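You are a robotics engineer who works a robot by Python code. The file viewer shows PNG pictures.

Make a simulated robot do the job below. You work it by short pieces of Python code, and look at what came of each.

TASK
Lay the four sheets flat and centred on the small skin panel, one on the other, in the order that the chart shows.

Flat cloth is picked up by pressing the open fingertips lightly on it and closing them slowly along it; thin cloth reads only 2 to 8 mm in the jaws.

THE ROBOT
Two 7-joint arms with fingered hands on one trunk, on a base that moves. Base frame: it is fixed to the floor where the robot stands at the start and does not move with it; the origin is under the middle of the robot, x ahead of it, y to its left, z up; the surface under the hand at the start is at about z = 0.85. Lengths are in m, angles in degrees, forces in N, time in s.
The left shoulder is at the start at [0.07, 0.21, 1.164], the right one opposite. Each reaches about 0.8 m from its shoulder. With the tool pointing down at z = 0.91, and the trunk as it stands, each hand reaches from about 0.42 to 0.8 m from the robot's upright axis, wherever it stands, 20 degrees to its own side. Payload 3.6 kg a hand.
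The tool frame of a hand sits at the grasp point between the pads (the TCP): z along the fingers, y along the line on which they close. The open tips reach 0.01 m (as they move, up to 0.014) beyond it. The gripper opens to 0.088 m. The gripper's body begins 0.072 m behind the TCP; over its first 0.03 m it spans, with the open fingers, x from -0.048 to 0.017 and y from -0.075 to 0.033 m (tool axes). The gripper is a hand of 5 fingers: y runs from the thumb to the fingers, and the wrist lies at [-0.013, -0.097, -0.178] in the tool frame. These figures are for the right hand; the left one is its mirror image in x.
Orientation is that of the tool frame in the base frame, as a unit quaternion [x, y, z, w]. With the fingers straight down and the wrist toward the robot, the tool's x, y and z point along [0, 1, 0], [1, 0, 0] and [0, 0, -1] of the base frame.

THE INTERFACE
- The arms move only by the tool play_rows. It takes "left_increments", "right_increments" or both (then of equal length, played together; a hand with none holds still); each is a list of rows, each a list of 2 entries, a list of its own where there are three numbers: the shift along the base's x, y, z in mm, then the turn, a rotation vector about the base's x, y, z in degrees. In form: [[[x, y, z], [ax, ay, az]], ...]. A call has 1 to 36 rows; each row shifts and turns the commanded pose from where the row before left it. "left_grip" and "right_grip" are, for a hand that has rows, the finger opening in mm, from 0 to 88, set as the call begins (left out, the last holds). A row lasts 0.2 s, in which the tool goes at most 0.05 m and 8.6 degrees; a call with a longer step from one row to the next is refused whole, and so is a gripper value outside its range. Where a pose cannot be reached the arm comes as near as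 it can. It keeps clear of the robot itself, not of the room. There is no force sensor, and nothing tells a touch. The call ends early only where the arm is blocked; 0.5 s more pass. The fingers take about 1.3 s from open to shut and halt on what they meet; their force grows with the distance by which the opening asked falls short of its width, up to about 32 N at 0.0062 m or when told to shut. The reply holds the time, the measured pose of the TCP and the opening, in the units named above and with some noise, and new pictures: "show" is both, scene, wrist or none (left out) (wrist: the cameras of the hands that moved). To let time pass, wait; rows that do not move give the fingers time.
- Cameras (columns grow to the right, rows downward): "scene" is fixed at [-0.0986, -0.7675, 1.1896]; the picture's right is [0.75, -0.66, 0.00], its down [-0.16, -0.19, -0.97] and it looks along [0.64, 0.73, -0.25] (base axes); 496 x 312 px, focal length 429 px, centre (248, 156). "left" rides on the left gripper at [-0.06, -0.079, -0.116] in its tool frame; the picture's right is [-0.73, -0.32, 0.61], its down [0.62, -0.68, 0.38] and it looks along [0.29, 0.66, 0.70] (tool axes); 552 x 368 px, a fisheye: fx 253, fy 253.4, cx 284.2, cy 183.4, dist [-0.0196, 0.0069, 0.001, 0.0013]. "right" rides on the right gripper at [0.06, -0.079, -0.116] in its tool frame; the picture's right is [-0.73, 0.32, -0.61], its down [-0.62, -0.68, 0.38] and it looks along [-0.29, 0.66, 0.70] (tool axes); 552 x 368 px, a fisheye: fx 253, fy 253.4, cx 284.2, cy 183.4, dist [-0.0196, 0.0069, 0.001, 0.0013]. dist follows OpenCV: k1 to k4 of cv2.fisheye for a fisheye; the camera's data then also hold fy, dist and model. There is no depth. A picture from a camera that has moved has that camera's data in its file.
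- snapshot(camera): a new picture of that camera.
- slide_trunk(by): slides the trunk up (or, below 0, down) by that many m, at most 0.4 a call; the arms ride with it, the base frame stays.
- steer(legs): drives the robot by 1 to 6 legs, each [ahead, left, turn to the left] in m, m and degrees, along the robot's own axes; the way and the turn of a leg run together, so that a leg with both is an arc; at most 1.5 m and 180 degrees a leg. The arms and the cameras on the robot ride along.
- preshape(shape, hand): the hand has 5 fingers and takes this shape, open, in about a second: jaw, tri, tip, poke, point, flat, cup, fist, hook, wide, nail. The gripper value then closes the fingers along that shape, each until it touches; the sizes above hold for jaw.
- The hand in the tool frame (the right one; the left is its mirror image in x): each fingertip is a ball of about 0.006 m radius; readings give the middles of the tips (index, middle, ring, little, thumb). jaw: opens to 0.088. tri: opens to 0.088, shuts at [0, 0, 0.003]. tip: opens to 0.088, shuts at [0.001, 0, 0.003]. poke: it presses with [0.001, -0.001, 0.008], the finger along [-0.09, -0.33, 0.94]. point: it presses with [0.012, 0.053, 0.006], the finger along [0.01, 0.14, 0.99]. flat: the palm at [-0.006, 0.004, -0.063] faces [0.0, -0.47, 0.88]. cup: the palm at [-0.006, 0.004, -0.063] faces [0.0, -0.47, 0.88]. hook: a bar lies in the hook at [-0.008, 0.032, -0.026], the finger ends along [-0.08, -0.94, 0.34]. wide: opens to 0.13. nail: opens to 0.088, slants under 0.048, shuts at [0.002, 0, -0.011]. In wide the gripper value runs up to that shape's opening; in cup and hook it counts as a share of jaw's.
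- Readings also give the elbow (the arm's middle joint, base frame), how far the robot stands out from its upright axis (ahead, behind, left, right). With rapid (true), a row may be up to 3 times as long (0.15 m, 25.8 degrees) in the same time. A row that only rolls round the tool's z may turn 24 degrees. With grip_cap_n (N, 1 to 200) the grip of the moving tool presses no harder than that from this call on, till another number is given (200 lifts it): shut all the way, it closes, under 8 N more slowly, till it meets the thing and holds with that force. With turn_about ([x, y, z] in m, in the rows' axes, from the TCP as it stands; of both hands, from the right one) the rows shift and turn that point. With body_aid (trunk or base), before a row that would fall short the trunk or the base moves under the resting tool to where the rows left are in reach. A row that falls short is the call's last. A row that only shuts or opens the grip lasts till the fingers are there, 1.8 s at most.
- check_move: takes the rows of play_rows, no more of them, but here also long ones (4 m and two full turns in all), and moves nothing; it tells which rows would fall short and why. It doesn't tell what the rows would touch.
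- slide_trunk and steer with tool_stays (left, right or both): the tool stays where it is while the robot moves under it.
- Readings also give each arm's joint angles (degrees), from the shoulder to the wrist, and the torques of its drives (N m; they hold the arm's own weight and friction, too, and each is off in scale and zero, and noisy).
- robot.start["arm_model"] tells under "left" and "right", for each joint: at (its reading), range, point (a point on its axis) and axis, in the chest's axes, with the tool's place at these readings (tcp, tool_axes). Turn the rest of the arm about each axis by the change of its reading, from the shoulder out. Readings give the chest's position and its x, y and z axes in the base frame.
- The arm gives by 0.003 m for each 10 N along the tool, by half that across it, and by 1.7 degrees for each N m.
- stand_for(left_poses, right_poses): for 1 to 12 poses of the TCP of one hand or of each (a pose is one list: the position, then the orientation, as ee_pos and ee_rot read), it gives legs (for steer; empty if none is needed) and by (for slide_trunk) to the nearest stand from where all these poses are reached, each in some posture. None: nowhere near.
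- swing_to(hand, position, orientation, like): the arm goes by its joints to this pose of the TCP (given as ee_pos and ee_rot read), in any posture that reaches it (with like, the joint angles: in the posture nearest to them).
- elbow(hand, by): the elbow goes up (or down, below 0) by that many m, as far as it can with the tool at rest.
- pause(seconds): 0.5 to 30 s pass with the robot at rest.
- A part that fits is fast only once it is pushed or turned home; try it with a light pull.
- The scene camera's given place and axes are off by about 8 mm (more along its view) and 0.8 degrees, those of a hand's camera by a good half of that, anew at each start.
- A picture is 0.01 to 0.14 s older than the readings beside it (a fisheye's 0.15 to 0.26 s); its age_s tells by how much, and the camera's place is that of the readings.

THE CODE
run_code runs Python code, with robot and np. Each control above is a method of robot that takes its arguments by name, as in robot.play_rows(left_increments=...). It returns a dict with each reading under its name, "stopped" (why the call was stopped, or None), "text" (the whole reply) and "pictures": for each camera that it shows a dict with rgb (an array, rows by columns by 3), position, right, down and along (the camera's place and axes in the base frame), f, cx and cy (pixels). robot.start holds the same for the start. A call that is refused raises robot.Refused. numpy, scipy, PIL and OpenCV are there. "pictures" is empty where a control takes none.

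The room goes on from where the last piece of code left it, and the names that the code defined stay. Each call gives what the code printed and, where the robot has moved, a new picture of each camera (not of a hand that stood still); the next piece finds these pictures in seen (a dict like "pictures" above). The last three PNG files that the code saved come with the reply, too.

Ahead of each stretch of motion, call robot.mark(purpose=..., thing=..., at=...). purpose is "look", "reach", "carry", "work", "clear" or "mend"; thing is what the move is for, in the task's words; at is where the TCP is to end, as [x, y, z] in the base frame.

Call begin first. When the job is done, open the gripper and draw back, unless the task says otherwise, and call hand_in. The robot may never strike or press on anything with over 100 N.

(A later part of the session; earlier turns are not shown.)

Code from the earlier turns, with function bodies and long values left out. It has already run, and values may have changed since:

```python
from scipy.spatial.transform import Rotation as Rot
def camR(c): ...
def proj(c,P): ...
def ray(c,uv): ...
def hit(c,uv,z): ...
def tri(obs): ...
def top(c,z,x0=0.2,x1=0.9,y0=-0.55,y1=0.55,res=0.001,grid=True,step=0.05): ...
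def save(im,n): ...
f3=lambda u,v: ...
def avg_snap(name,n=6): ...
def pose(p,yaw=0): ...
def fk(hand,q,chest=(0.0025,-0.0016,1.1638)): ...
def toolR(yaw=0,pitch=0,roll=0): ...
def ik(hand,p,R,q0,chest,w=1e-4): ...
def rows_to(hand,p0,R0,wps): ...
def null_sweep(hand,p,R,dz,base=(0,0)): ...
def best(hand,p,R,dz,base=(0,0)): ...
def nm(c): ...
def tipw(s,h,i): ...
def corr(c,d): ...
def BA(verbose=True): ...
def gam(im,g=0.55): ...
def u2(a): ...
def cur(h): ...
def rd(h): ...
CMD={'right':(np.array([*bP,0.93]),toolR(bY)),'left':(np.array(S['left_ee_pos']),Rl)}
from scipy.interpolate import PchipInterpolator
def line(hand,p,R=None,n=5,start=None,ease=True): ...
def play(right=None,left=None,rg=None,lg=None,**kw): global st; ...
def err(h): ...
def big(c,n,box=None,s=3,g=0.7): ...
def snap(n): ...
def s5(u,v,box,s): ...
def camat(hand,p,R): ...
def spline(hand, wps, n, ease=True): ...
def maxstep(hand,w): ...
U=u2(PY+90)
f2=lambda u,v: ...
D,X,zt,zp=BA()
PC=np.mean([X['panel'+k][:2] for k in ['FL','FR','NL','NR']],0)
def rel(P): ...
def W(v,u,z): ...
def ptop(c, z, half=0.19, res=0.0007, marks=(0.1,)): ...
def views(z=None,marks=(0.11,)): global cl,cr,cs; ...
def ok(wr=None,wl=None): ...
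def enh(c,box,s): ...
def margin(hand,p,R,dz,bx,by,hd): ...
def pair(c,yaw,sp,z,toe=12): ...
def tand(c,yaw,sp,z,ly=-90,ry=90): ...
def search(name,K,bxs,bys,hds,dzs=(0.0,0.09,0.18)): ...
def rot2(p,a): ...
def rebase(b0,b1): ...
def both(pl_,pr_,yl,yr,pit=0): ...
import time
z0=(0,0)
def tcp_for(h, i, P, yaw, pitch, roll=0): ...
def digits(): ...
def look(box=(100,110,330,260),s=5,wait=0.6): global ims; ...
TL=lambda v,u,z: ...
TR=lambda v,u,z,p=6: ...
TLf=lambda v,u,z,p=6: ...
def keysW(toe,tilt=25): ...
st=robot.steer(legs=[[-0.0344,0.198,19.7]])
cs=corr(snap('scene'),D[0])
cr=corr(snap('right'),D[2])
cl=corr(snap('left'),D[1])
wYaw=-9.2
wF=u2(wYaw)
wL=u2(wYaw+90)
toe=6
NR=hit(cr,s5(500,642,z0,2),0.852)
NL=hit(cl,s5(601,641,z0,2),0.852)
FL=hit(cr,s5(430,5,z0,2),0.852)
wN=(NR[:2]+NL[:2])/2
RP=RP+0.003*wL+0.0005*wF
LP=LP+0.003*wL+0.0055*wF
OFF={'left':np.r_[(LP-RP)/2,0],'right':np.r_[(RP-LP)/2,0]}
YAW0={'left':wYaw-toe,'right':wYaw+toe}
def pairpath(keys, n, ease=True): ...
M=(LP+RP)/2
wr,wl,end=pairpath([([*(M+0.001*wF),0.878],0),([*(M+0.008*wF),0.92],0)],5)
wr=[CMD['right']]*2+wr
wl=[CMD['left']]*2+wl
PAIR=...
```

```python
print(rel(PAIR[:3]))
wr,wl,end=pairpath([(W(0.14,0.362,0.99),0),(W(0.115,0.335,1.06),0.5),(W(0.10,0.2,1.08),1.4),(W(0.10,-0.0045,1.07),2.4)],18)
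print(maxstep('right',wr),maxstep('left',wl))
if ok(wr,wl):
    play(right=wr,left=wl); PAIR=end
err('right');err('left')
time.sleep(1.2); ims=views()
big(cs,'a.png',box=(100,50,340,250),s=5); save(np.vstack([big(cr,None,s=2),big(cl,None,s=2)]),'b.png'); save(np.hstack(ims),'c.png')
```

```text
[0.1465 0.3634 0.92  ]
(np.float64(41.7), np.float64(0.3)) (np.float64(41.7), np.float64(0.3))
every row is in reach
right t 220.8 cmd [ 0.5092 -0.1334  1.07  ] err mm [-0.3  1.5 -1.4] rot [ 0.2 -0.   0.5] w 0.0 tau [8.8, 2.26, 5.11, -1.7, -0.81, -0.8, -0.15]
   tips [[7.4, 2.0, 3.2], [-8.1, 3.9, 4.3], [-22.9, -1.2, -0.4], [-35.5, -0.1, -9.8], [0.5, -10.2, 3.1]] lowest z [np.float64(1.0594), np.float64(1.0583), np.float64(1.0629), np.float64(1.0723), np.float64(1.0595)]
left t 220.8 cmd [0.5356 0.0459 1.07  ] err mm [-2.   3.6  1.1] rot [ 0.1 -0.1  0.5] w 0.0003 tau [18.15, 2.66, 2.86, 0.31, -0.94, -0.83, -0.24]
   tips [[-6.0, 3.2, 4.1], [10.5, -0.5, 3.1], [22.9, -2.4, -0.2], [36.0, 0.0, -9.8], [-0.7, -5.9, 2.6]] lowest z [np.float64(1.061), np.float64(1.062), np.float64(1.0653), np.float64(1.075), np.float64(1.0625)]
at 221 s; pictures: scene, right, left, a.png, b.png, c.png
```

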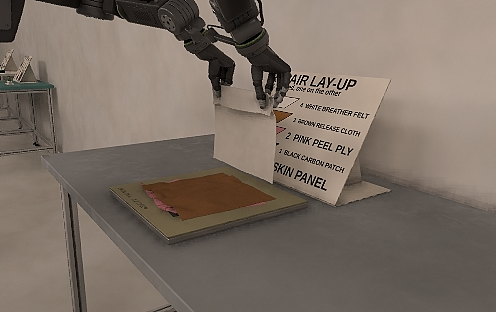

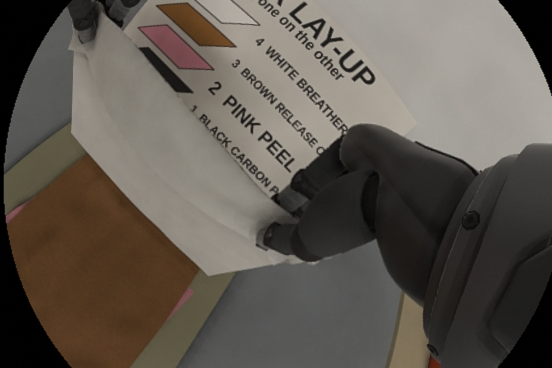

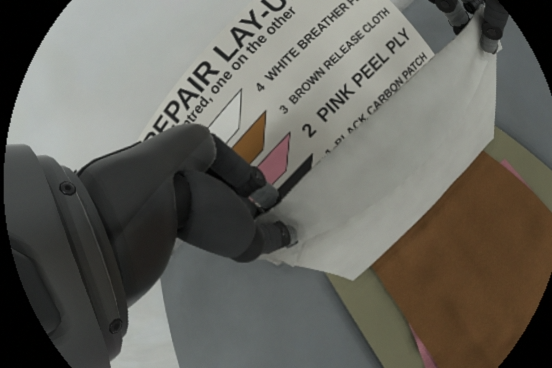

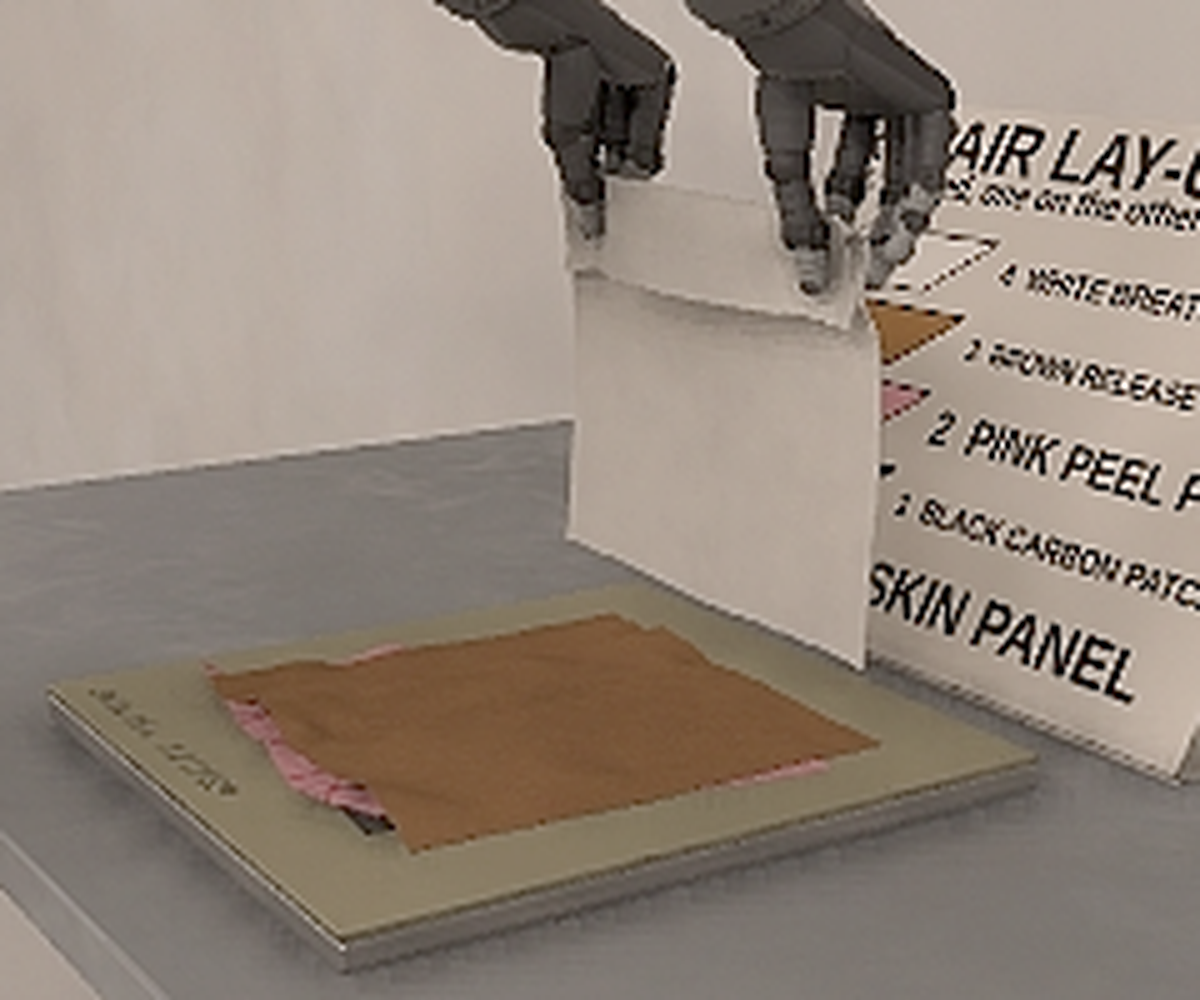

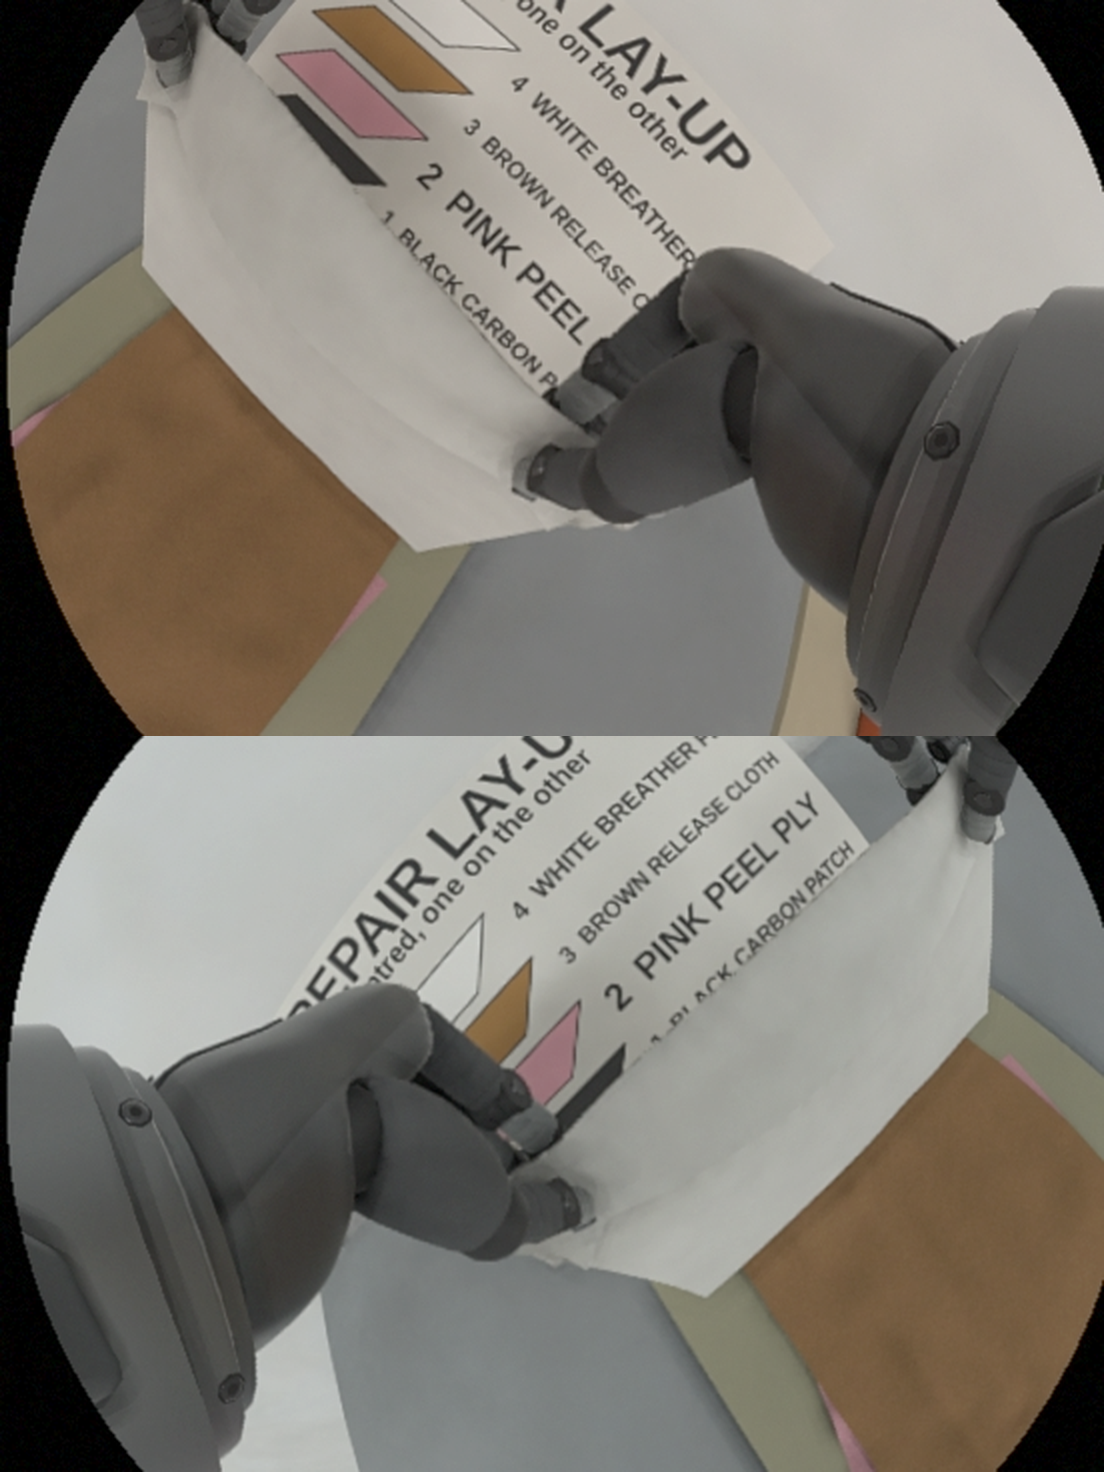

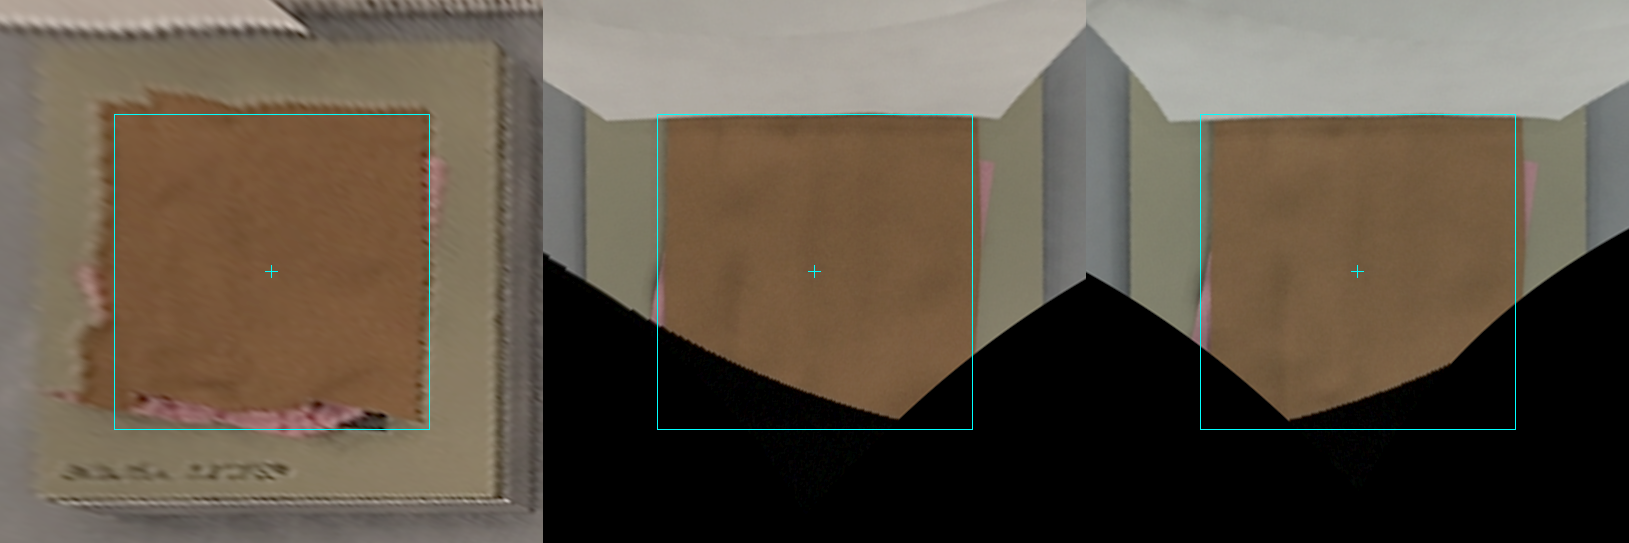

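```python
B=(100,50)
for n,s_,r_,l_ in [('L',(567,538),(143,265),(706,561)),('R',(864,670),(415,552),(987,276)),('flapR',(850,328),(549,530),(1004,94))]:
    P,r=tri([(cs,s5(*s_,B,5)),(cr,s5(*r_,z0,2)),(cl,s5(*l_,z0,2))]); print(n,rel(P),r)
for h in('right','left'): print(h,rel(cur(h)[0]),[rel(tipw(st,h,i)) for i in (0,1,4)])
```

```text
L [0.0926 0.1194 0.9092] [array([ 0.2, -0. ]), array([-0.4,  0.5]), array([-0.4, -0. ])]
R [ 0.0951 -0.1187  0.9043] [array([-0.4,  0.1]), array([0.7, 0.1]), array([-0.3, -0. ])]
flapR [ 0.0874 -0.1148  1.0471] [array([-0.4,  0.4]), array([ 0.5, -0.1]), array([-0.5, -1. ])]
right [ 0.0971 -0.0936  1.0686] [array([ 0.0982, -0.086 ,  1.0654]), array([ 0.1018, -0.1012,  1.0643]), array([ 0.0869, -0.0942,  1.0655])]
left [0.1001 0.0895 1.0711] [array([0.1027, 0.0832, 1.067 ]), array([0.1006, 0.1   , 1.068 ]), array([0.0942, 0.0893, 1.0685])]
at 221 s; pictures: none, as the robot has not moved
```

```python
u0=-0.004
wr,wl,end=pairpath([(W(0.121,u0,1.048),2.4),(W(0.120,u0,1.033),2.4),(W(0.095,u0,1.02),2.4),(W(0.062,u0,1.0),2.4),(W(0.028,u0,0.97),2.4),(W(0.001,u0,0.94),2.4)],17)
print(maxstep('right',wr),maxstep('left',wl))
if ok(wr,wl):
    play(right=wr,left=wl); PAIR=end
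err('right');err('left')
look()
```

```text
(np.float64(16.8), np.float64(0.0)) (np.float64(16.8), np.float64(0.0))
every row is in reach
right t 224.8 cmd [ 0.4109 -0.1212  0.94  ] err mm [-0.5  1.5 -0.4] rot [0.  0.  0.4] w 0.0 tau [6.28, 5.73, 3.73, 0.27, -0.47, -0.65, 0.01]
   tips [[7.4, 2.0, 3.2], [-8.1, 3.9, 4.3], [-22.9, -1.2, -0.4], [-35.5, -0.1, -9.8], [0.5, -10.2, 3.1]] lowest z [np.float64(0.9304), np.float64(0.9293), np.float64(0.934), np.float64(0.9434), np.float64(0.9305)]
left t 224.8 cmd [0.4373 0.0581 0.94  ] err mm [-2.8  3.   0.9] rot [ 0.1 -0.2  0.5] w 0.0003 tau [14.89, -0.06, 2.57, 2.11, -0.54, -0.64, -0.12]
   tips [[-6.0, 3.2, 4.1], [10.5, -0.5, 3.1], [22.9, -2.4, -0.2], [36.0, 0.0, -9.8], [-0.7, -5.9, 2.6]] lowest z [np.float64(0.9308), np.float64(0.9318), np.float64(0.9352), np.float64(0.9448), np.float64(0.9323)]
at 225 s; pictures: scene, right, left, a.png, b.png, c.png
```

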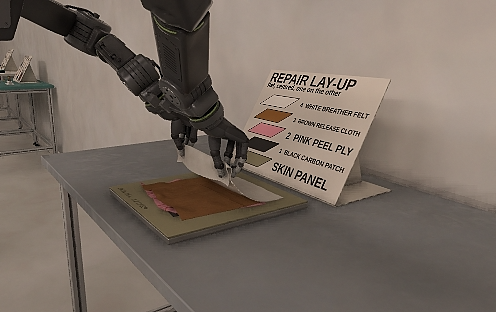

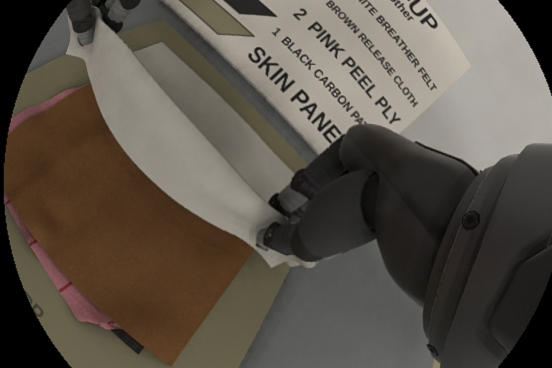

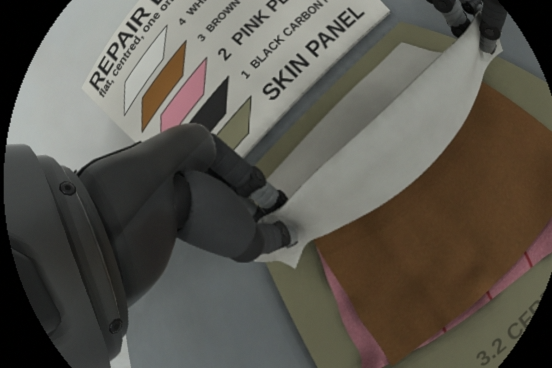

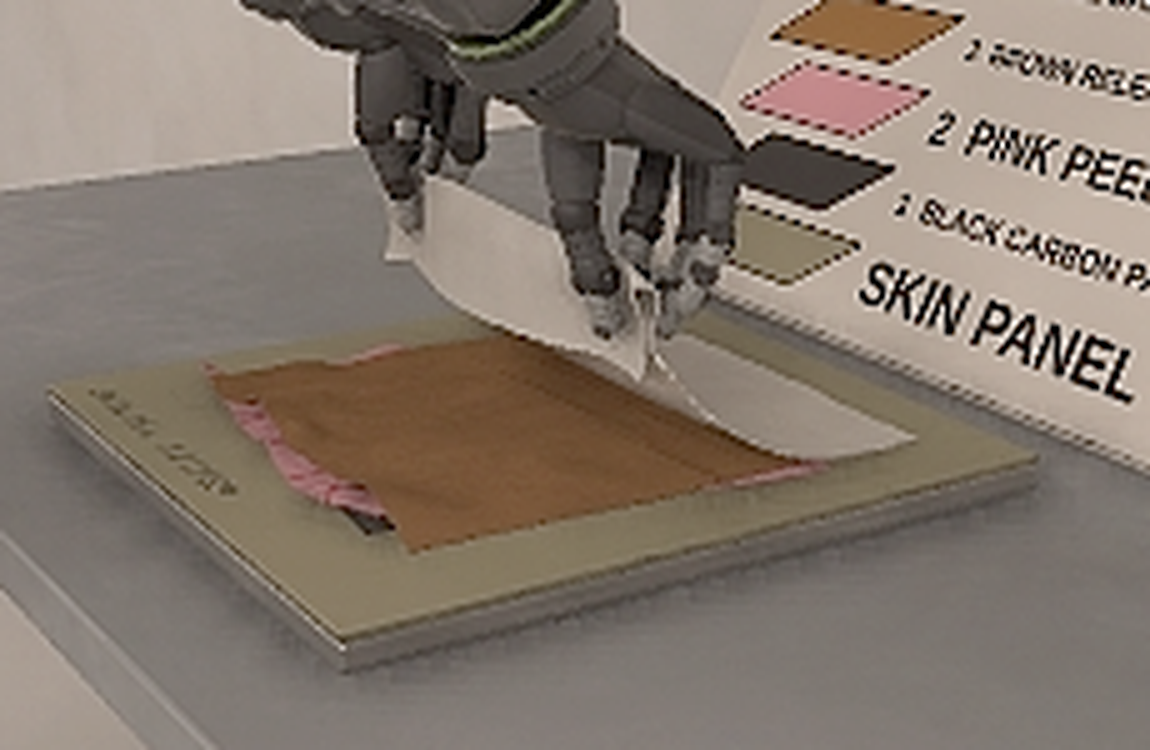

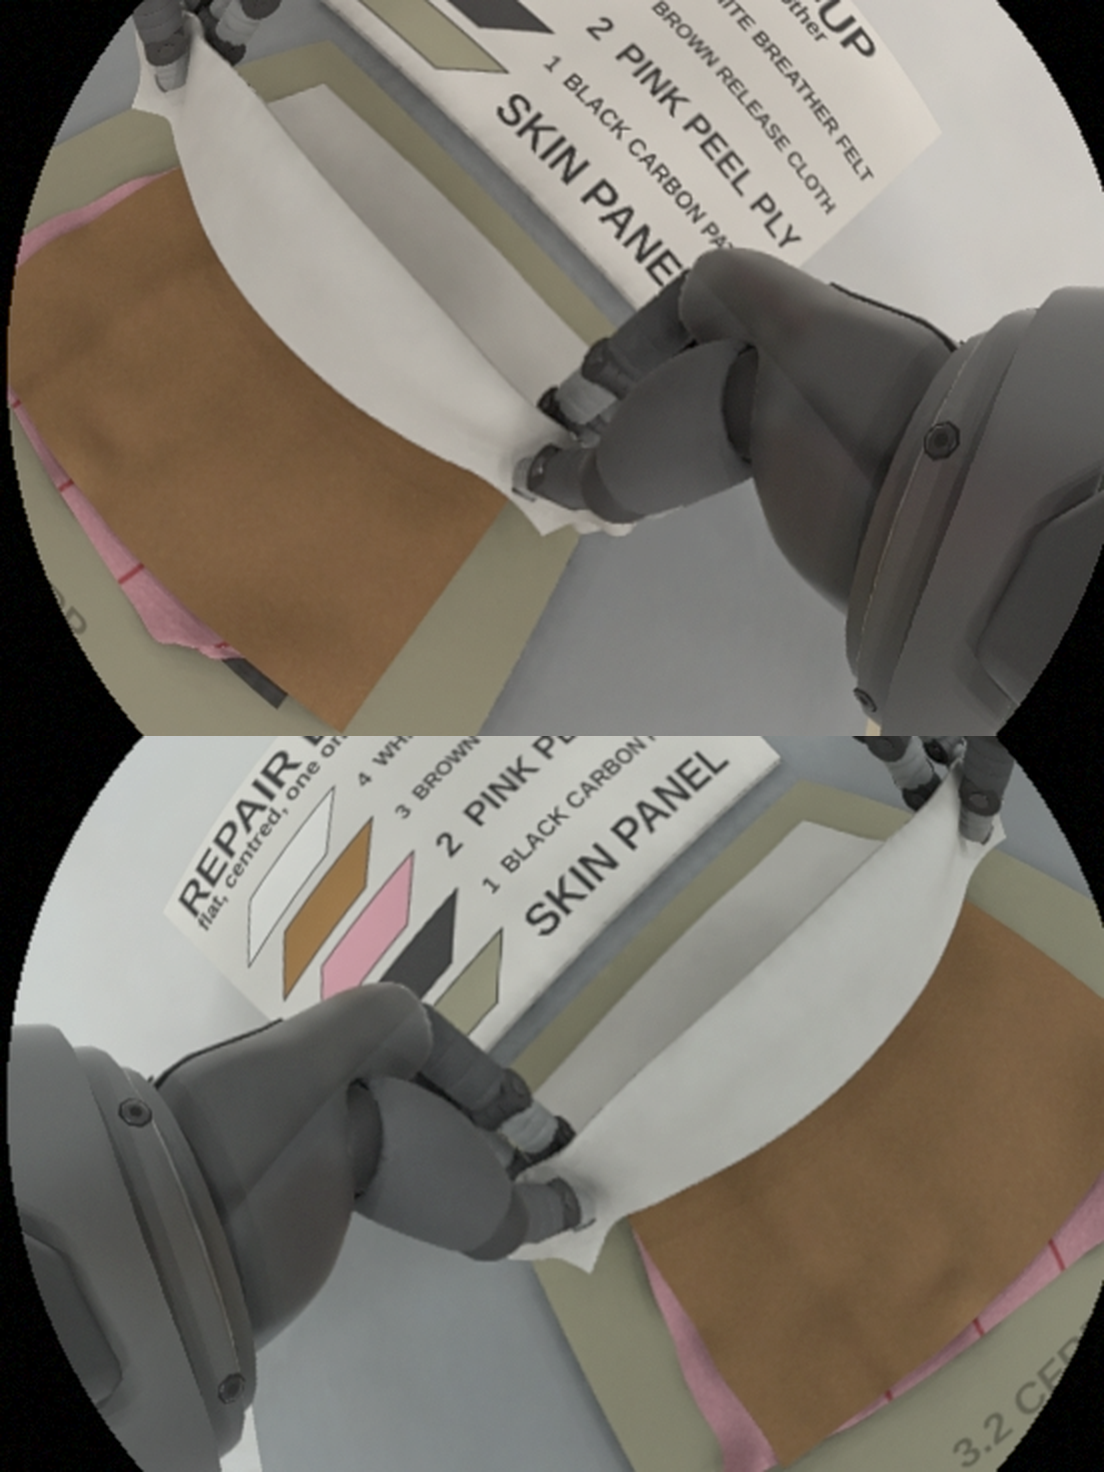

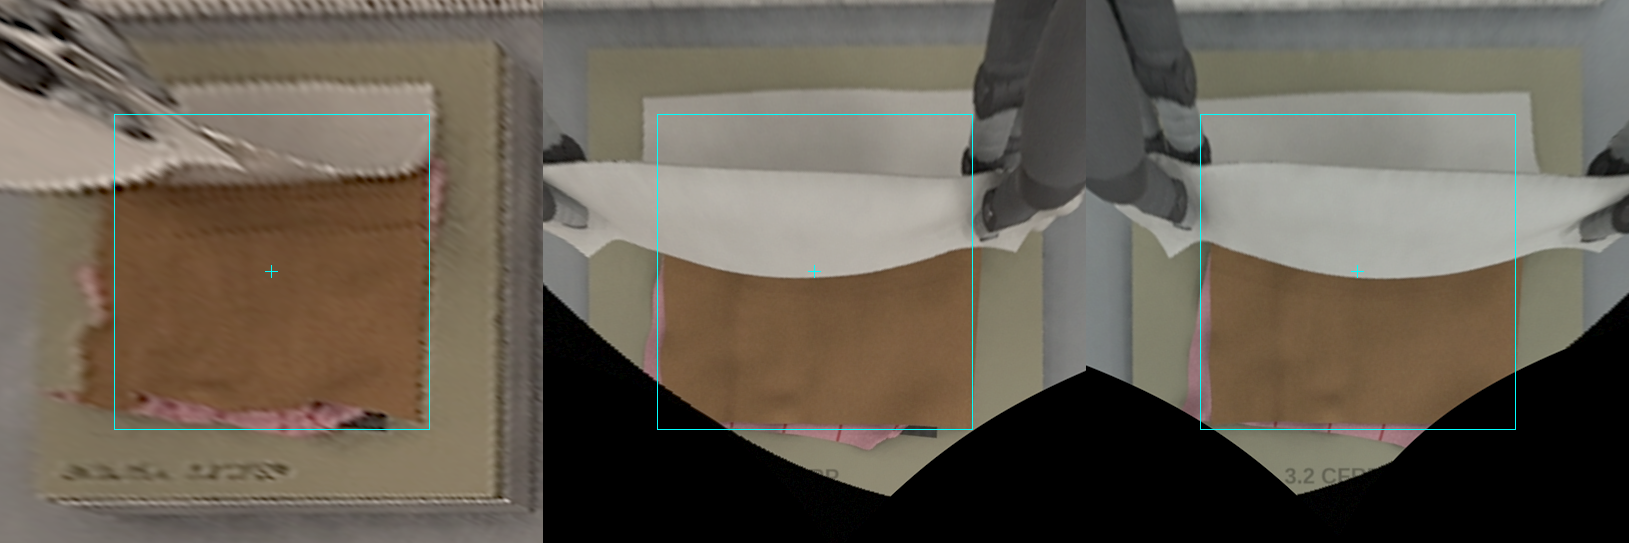

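```python
wr,wl,end=pairpath([(W(-0.02,u0,0.922),2.4,7),(W(-0.034,u0,0.901),2.4,18),(W(-0.033,u0,0.889),2.4,14)],8)
print(maxstep('right',wr),maxstep('left',wl))
if ok(wr,wl):
    play(right=wr,left=wl); PAIR=end
digits()
look()
```

```text
(np.float64(10.6), np.float64(5.5)) (np.float64(10.6), np.float64(5.5))
every row is in reach
right [[-0.0359, -0.0861, 0.8796], [-0.0327, -0.1013, 0.8777], [-0.0469, -0.0943, 0.8825]] err [-0.7  1.  -0. ] tau [7.04, 3.76, 3.63, 0.4]
left [[-0.032, 0.0829, 0.8793], [-0.0338, 0.0997, 0.8807], [-0.0399, 0.0891, 0.8828]] err [-2.6  3.   0.9] tau [14.3, -1.35, 2.48, 2.97]
at 227 s; pictures: scene, right, left, a.png, b.png, c.png
```

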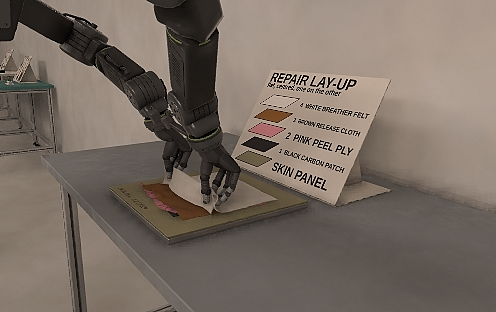

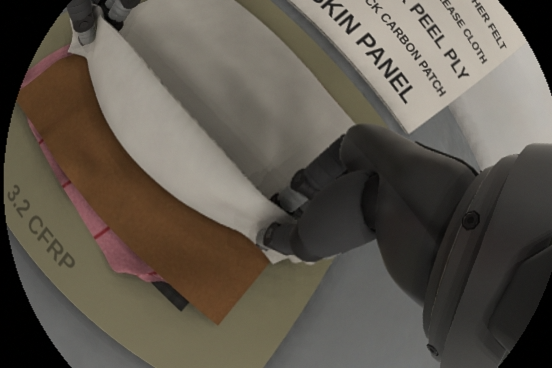

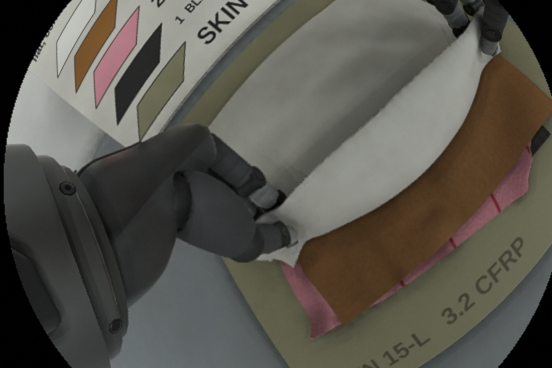

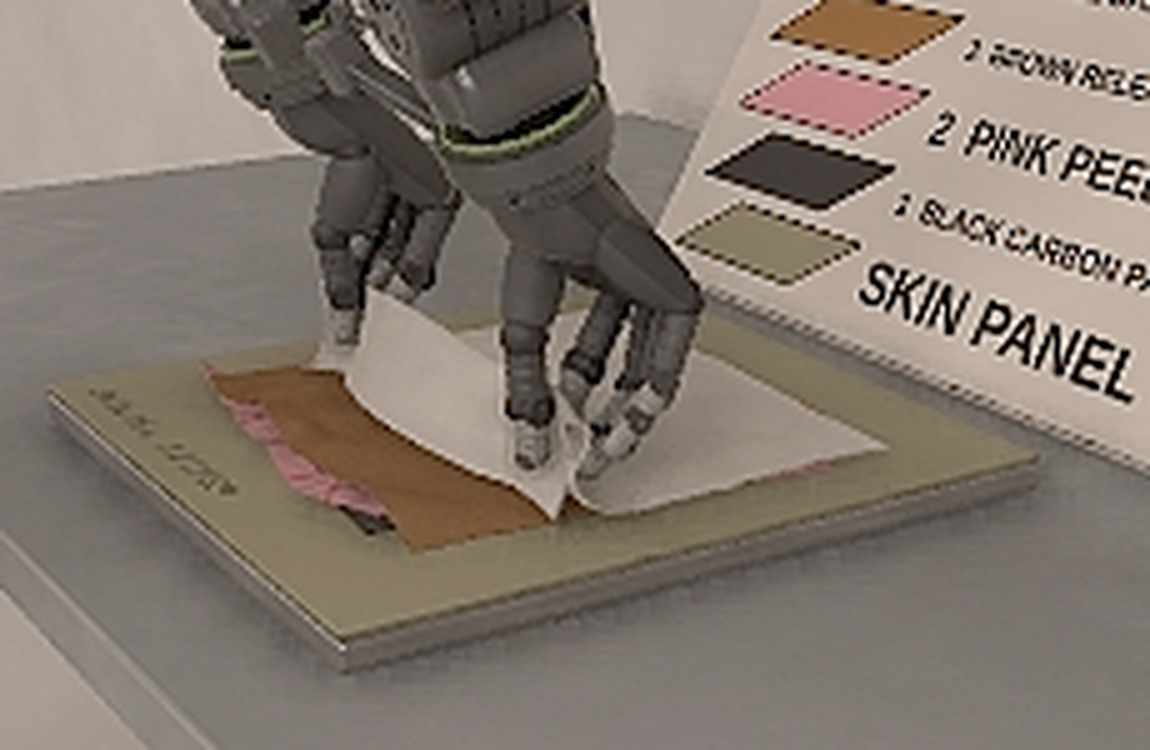

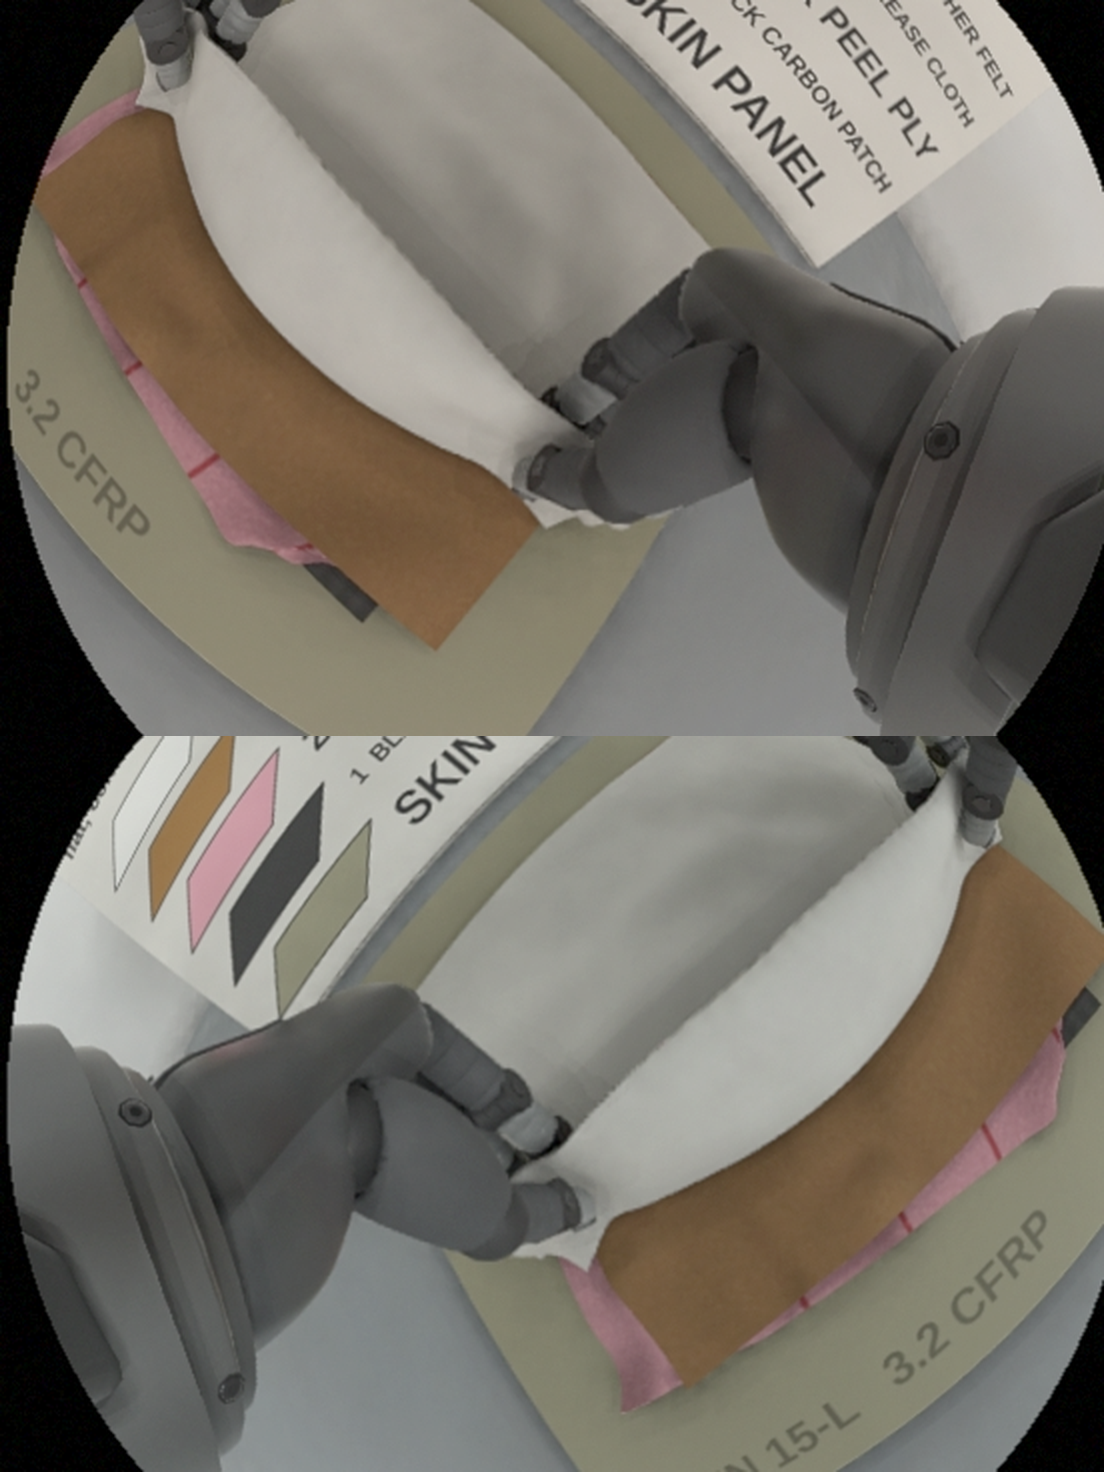

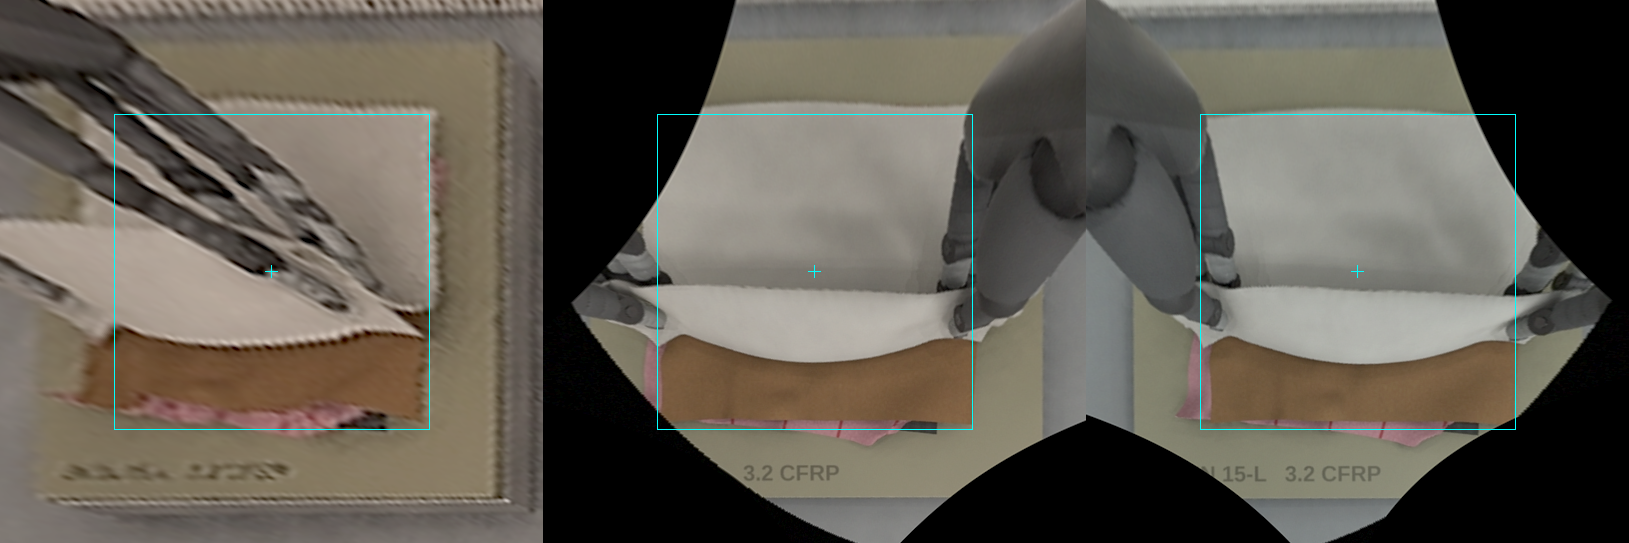

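```python
robot.mark(purpose='clear',thing='white breather felt',at=W(-0.062,-0.094,0.895))
wr,wl,end=pairpath([(W(-0.047,u0,0.8905),2.4,4),(W(-0.060,u0,0.893),2.4,0)],4,ease=False)
print(maxstep('right',wr),maxstep('left',wl))
if ok(wr,wl):
    play(right=wr,left=wl,rg=58,lg=58); PAIR=end
digits()
look(wait=1.5)
```

```text
(np.float64(9.0), np.float64(4.6)) (np.float64(9.0), np.float64(4.6))
every row is in reach
right [[-0.0279, -0.0823, 0.8817], [-0.0256, -0.0974, 0.882], [-0.0974, -0.0948, 0.8832]] err [ 1.2  3.  -1. ] tau [5.18, 4.53, 3.11, 2.81]
left [[-0.0231, 0.0839, 0.8846], [-0.0227, 0.0974, 0.8846], [-0.0944, 0.0953, 0.8847]] err [0.1 5.4 0.2] tau [13.64, -3.69, 2.96, 4.04]
at 229 s; pictures: scene, right, left, a.png, b.png, c.png
```

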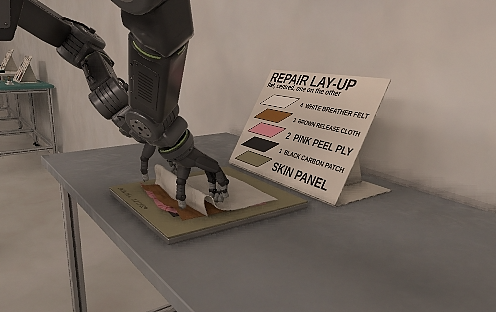

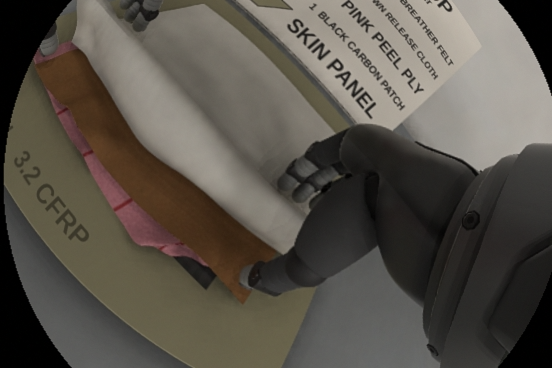

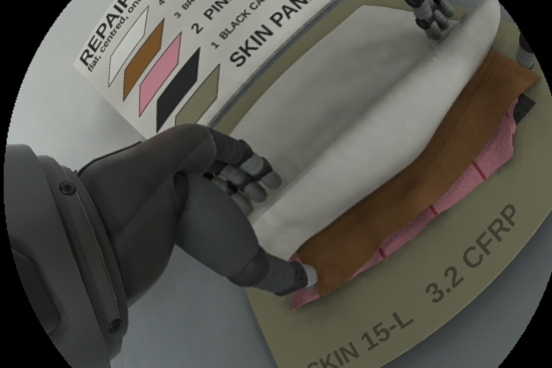

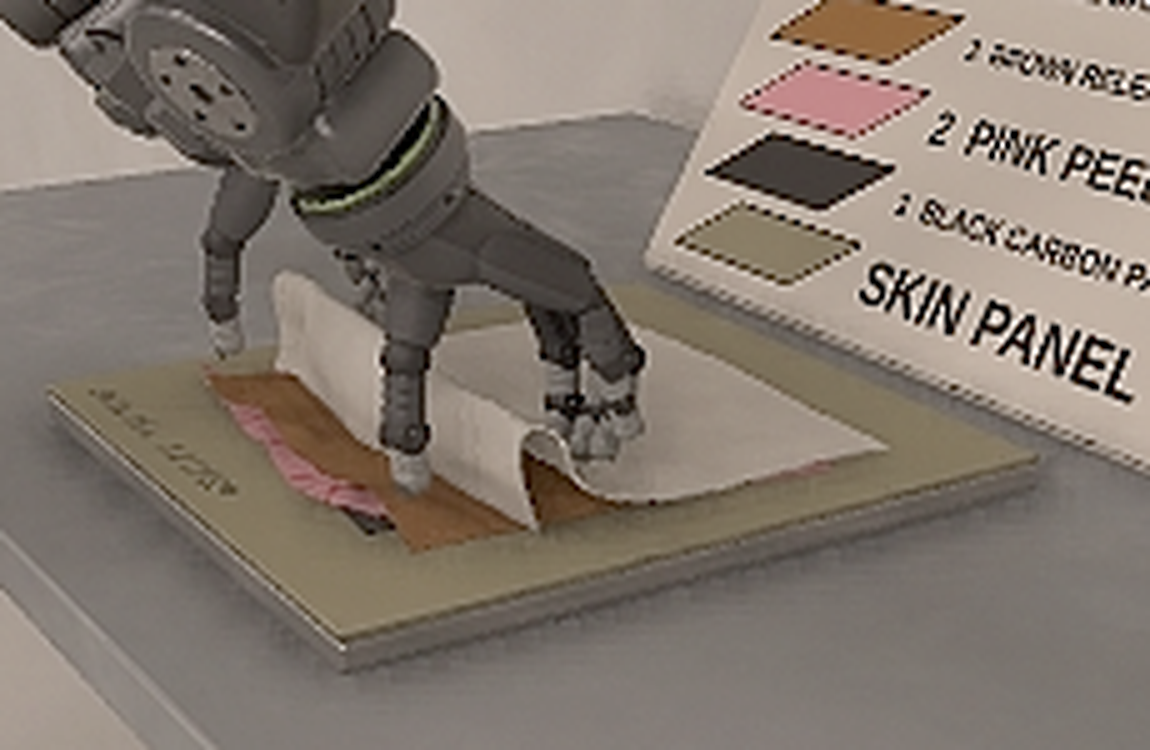

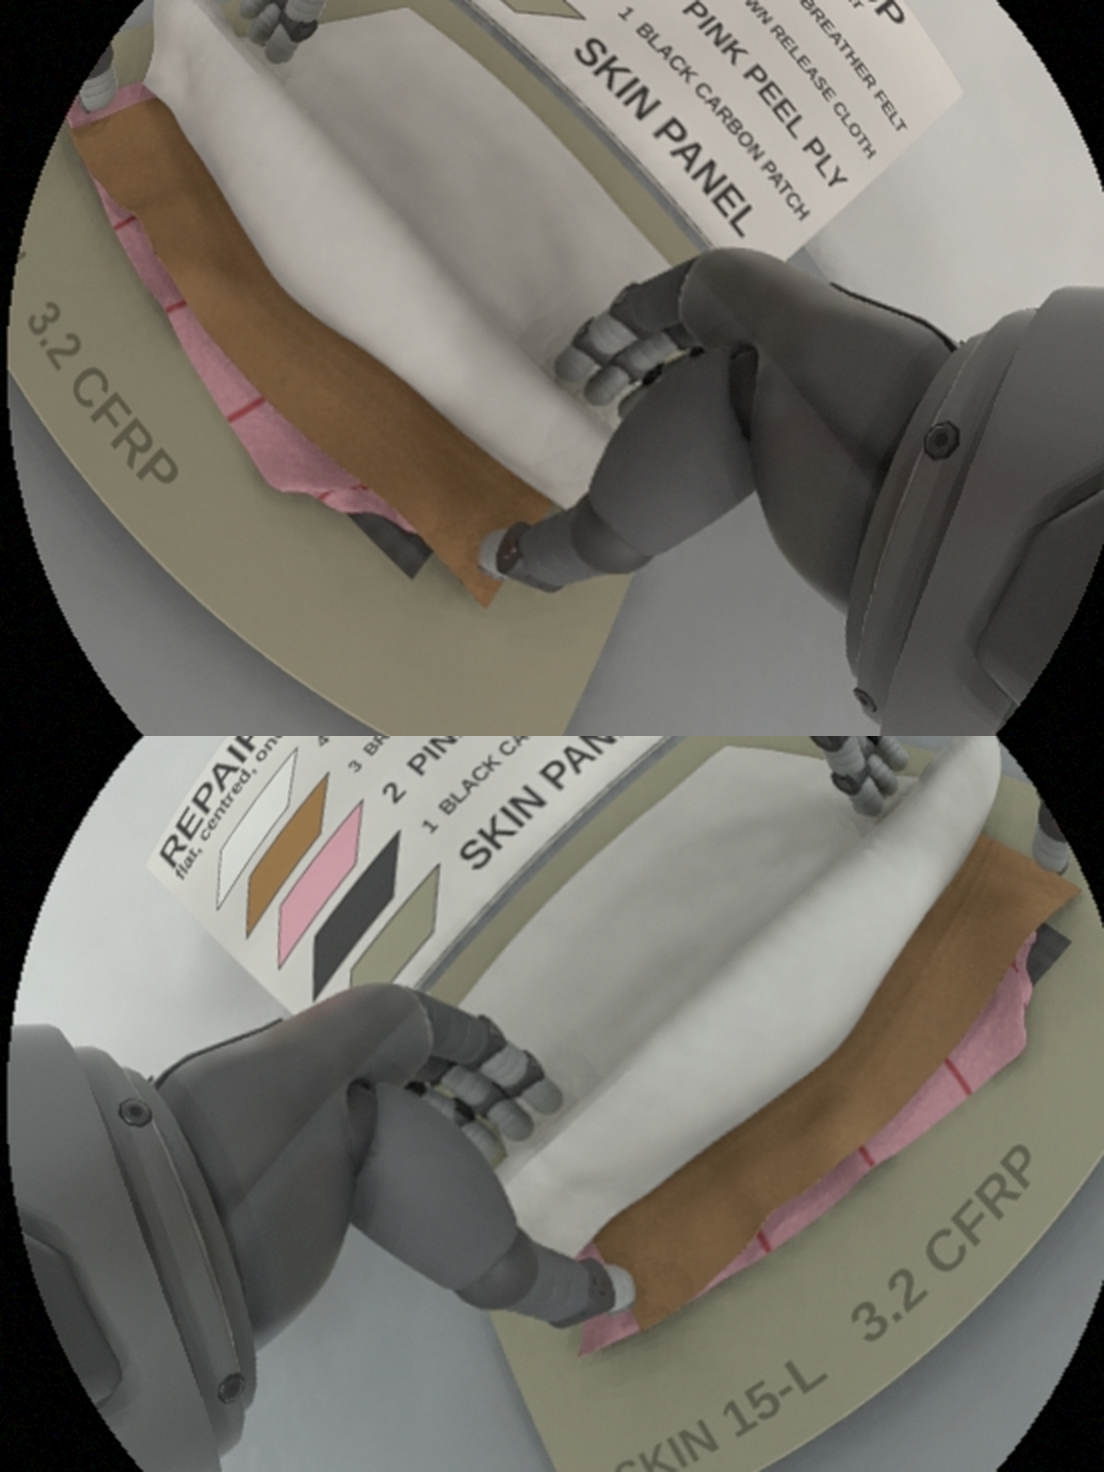

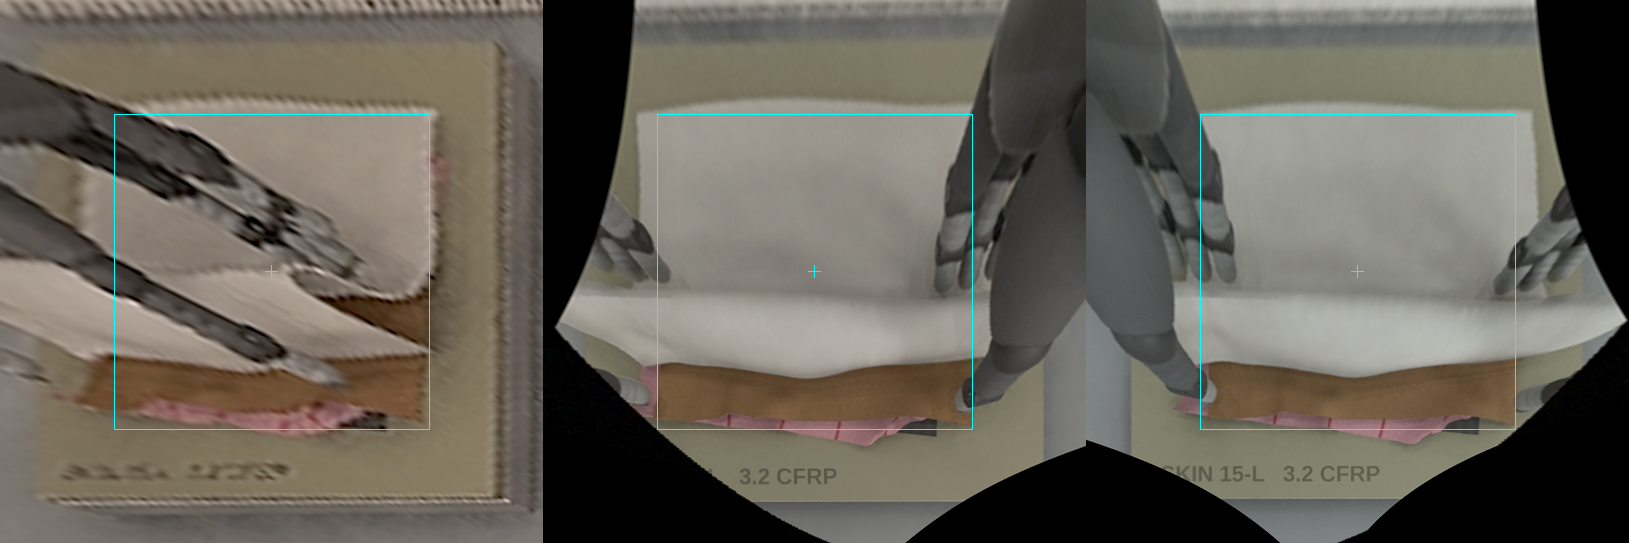

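```python
def hitU(c,uv,u):
    d=ray(c,uv); p=np.array(c['position']); t=(u-(p[:2]-PC)@U)/(d[:2]@U); return p+d*t
cr=corr(avg_snap('right',4)[0],D[2]); cl=corr(avg_snap('left',4)[0],D[1]); cs=corr(avg_snap('scene',4)[0],D[0])
B=(100,110)
print('right end',[rel(hitU(cs,s5(*uv,B,5),-0.118))[[0,2]].tolist() for uv in [(537,530),(527,490),(522,450),(540,430),(565,448),(580,480),(610,498),(660,503)]])
print('left end',[rel(hitU(cs,s5(*uv,B,5),0.118))[[0,2]].tolist() for uv in [(275,366),(279,335),(273,290),(285,271)]])
print('edge r',[rel(hit(cr,s5(*uv,z0,2),0.870))[:2].tolist() for uv in [(560,505),(470,448),(380,365),(285,290),(220,185),(165,100),(147,85)]])
print('edge l',[rel(hit(cl,s5(*uv,z0,2),0.870))[:2].tolist() for uv in [(575,517),(610,482),(720,400),(845,300),(920,185),(975,105)]])
big(cs,'a.png',box=(135,155,255,225),s=10)
```

```text
right end [[-0.0591, 0.8687], [-0.063, 0.8857], [-0.0648, 0.9021], [-0.057, 0.9085], [-0.0463, 0.8991], [-0.04, 0.8848], [-0.0267, 0.8745], [-0.0038, 0.8674]]
left end [[-0.066, 0.8707], [-0.0633, 0.8854], [-0.0651, 0.9074], [-0.0588, 0.9155]]
edge r [[-0.0624, -0.1139], [-0.0696, -0.0753], [-0.0706, -0.0359], [-0.0769, 0.0029], [-0.0697, 0.0497], [-0.0654, 0.1], [-0.0677, 0.1126]]
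edge l [[-0.0665, 0.1103], [-0.0649, 0.0929], [-0.0696, 0.0481], [-0.0755, -0.0018], [-0.0677, -0.0531], [-0.0638, -0.1015]]
at 229 s; pictures: a.png
```

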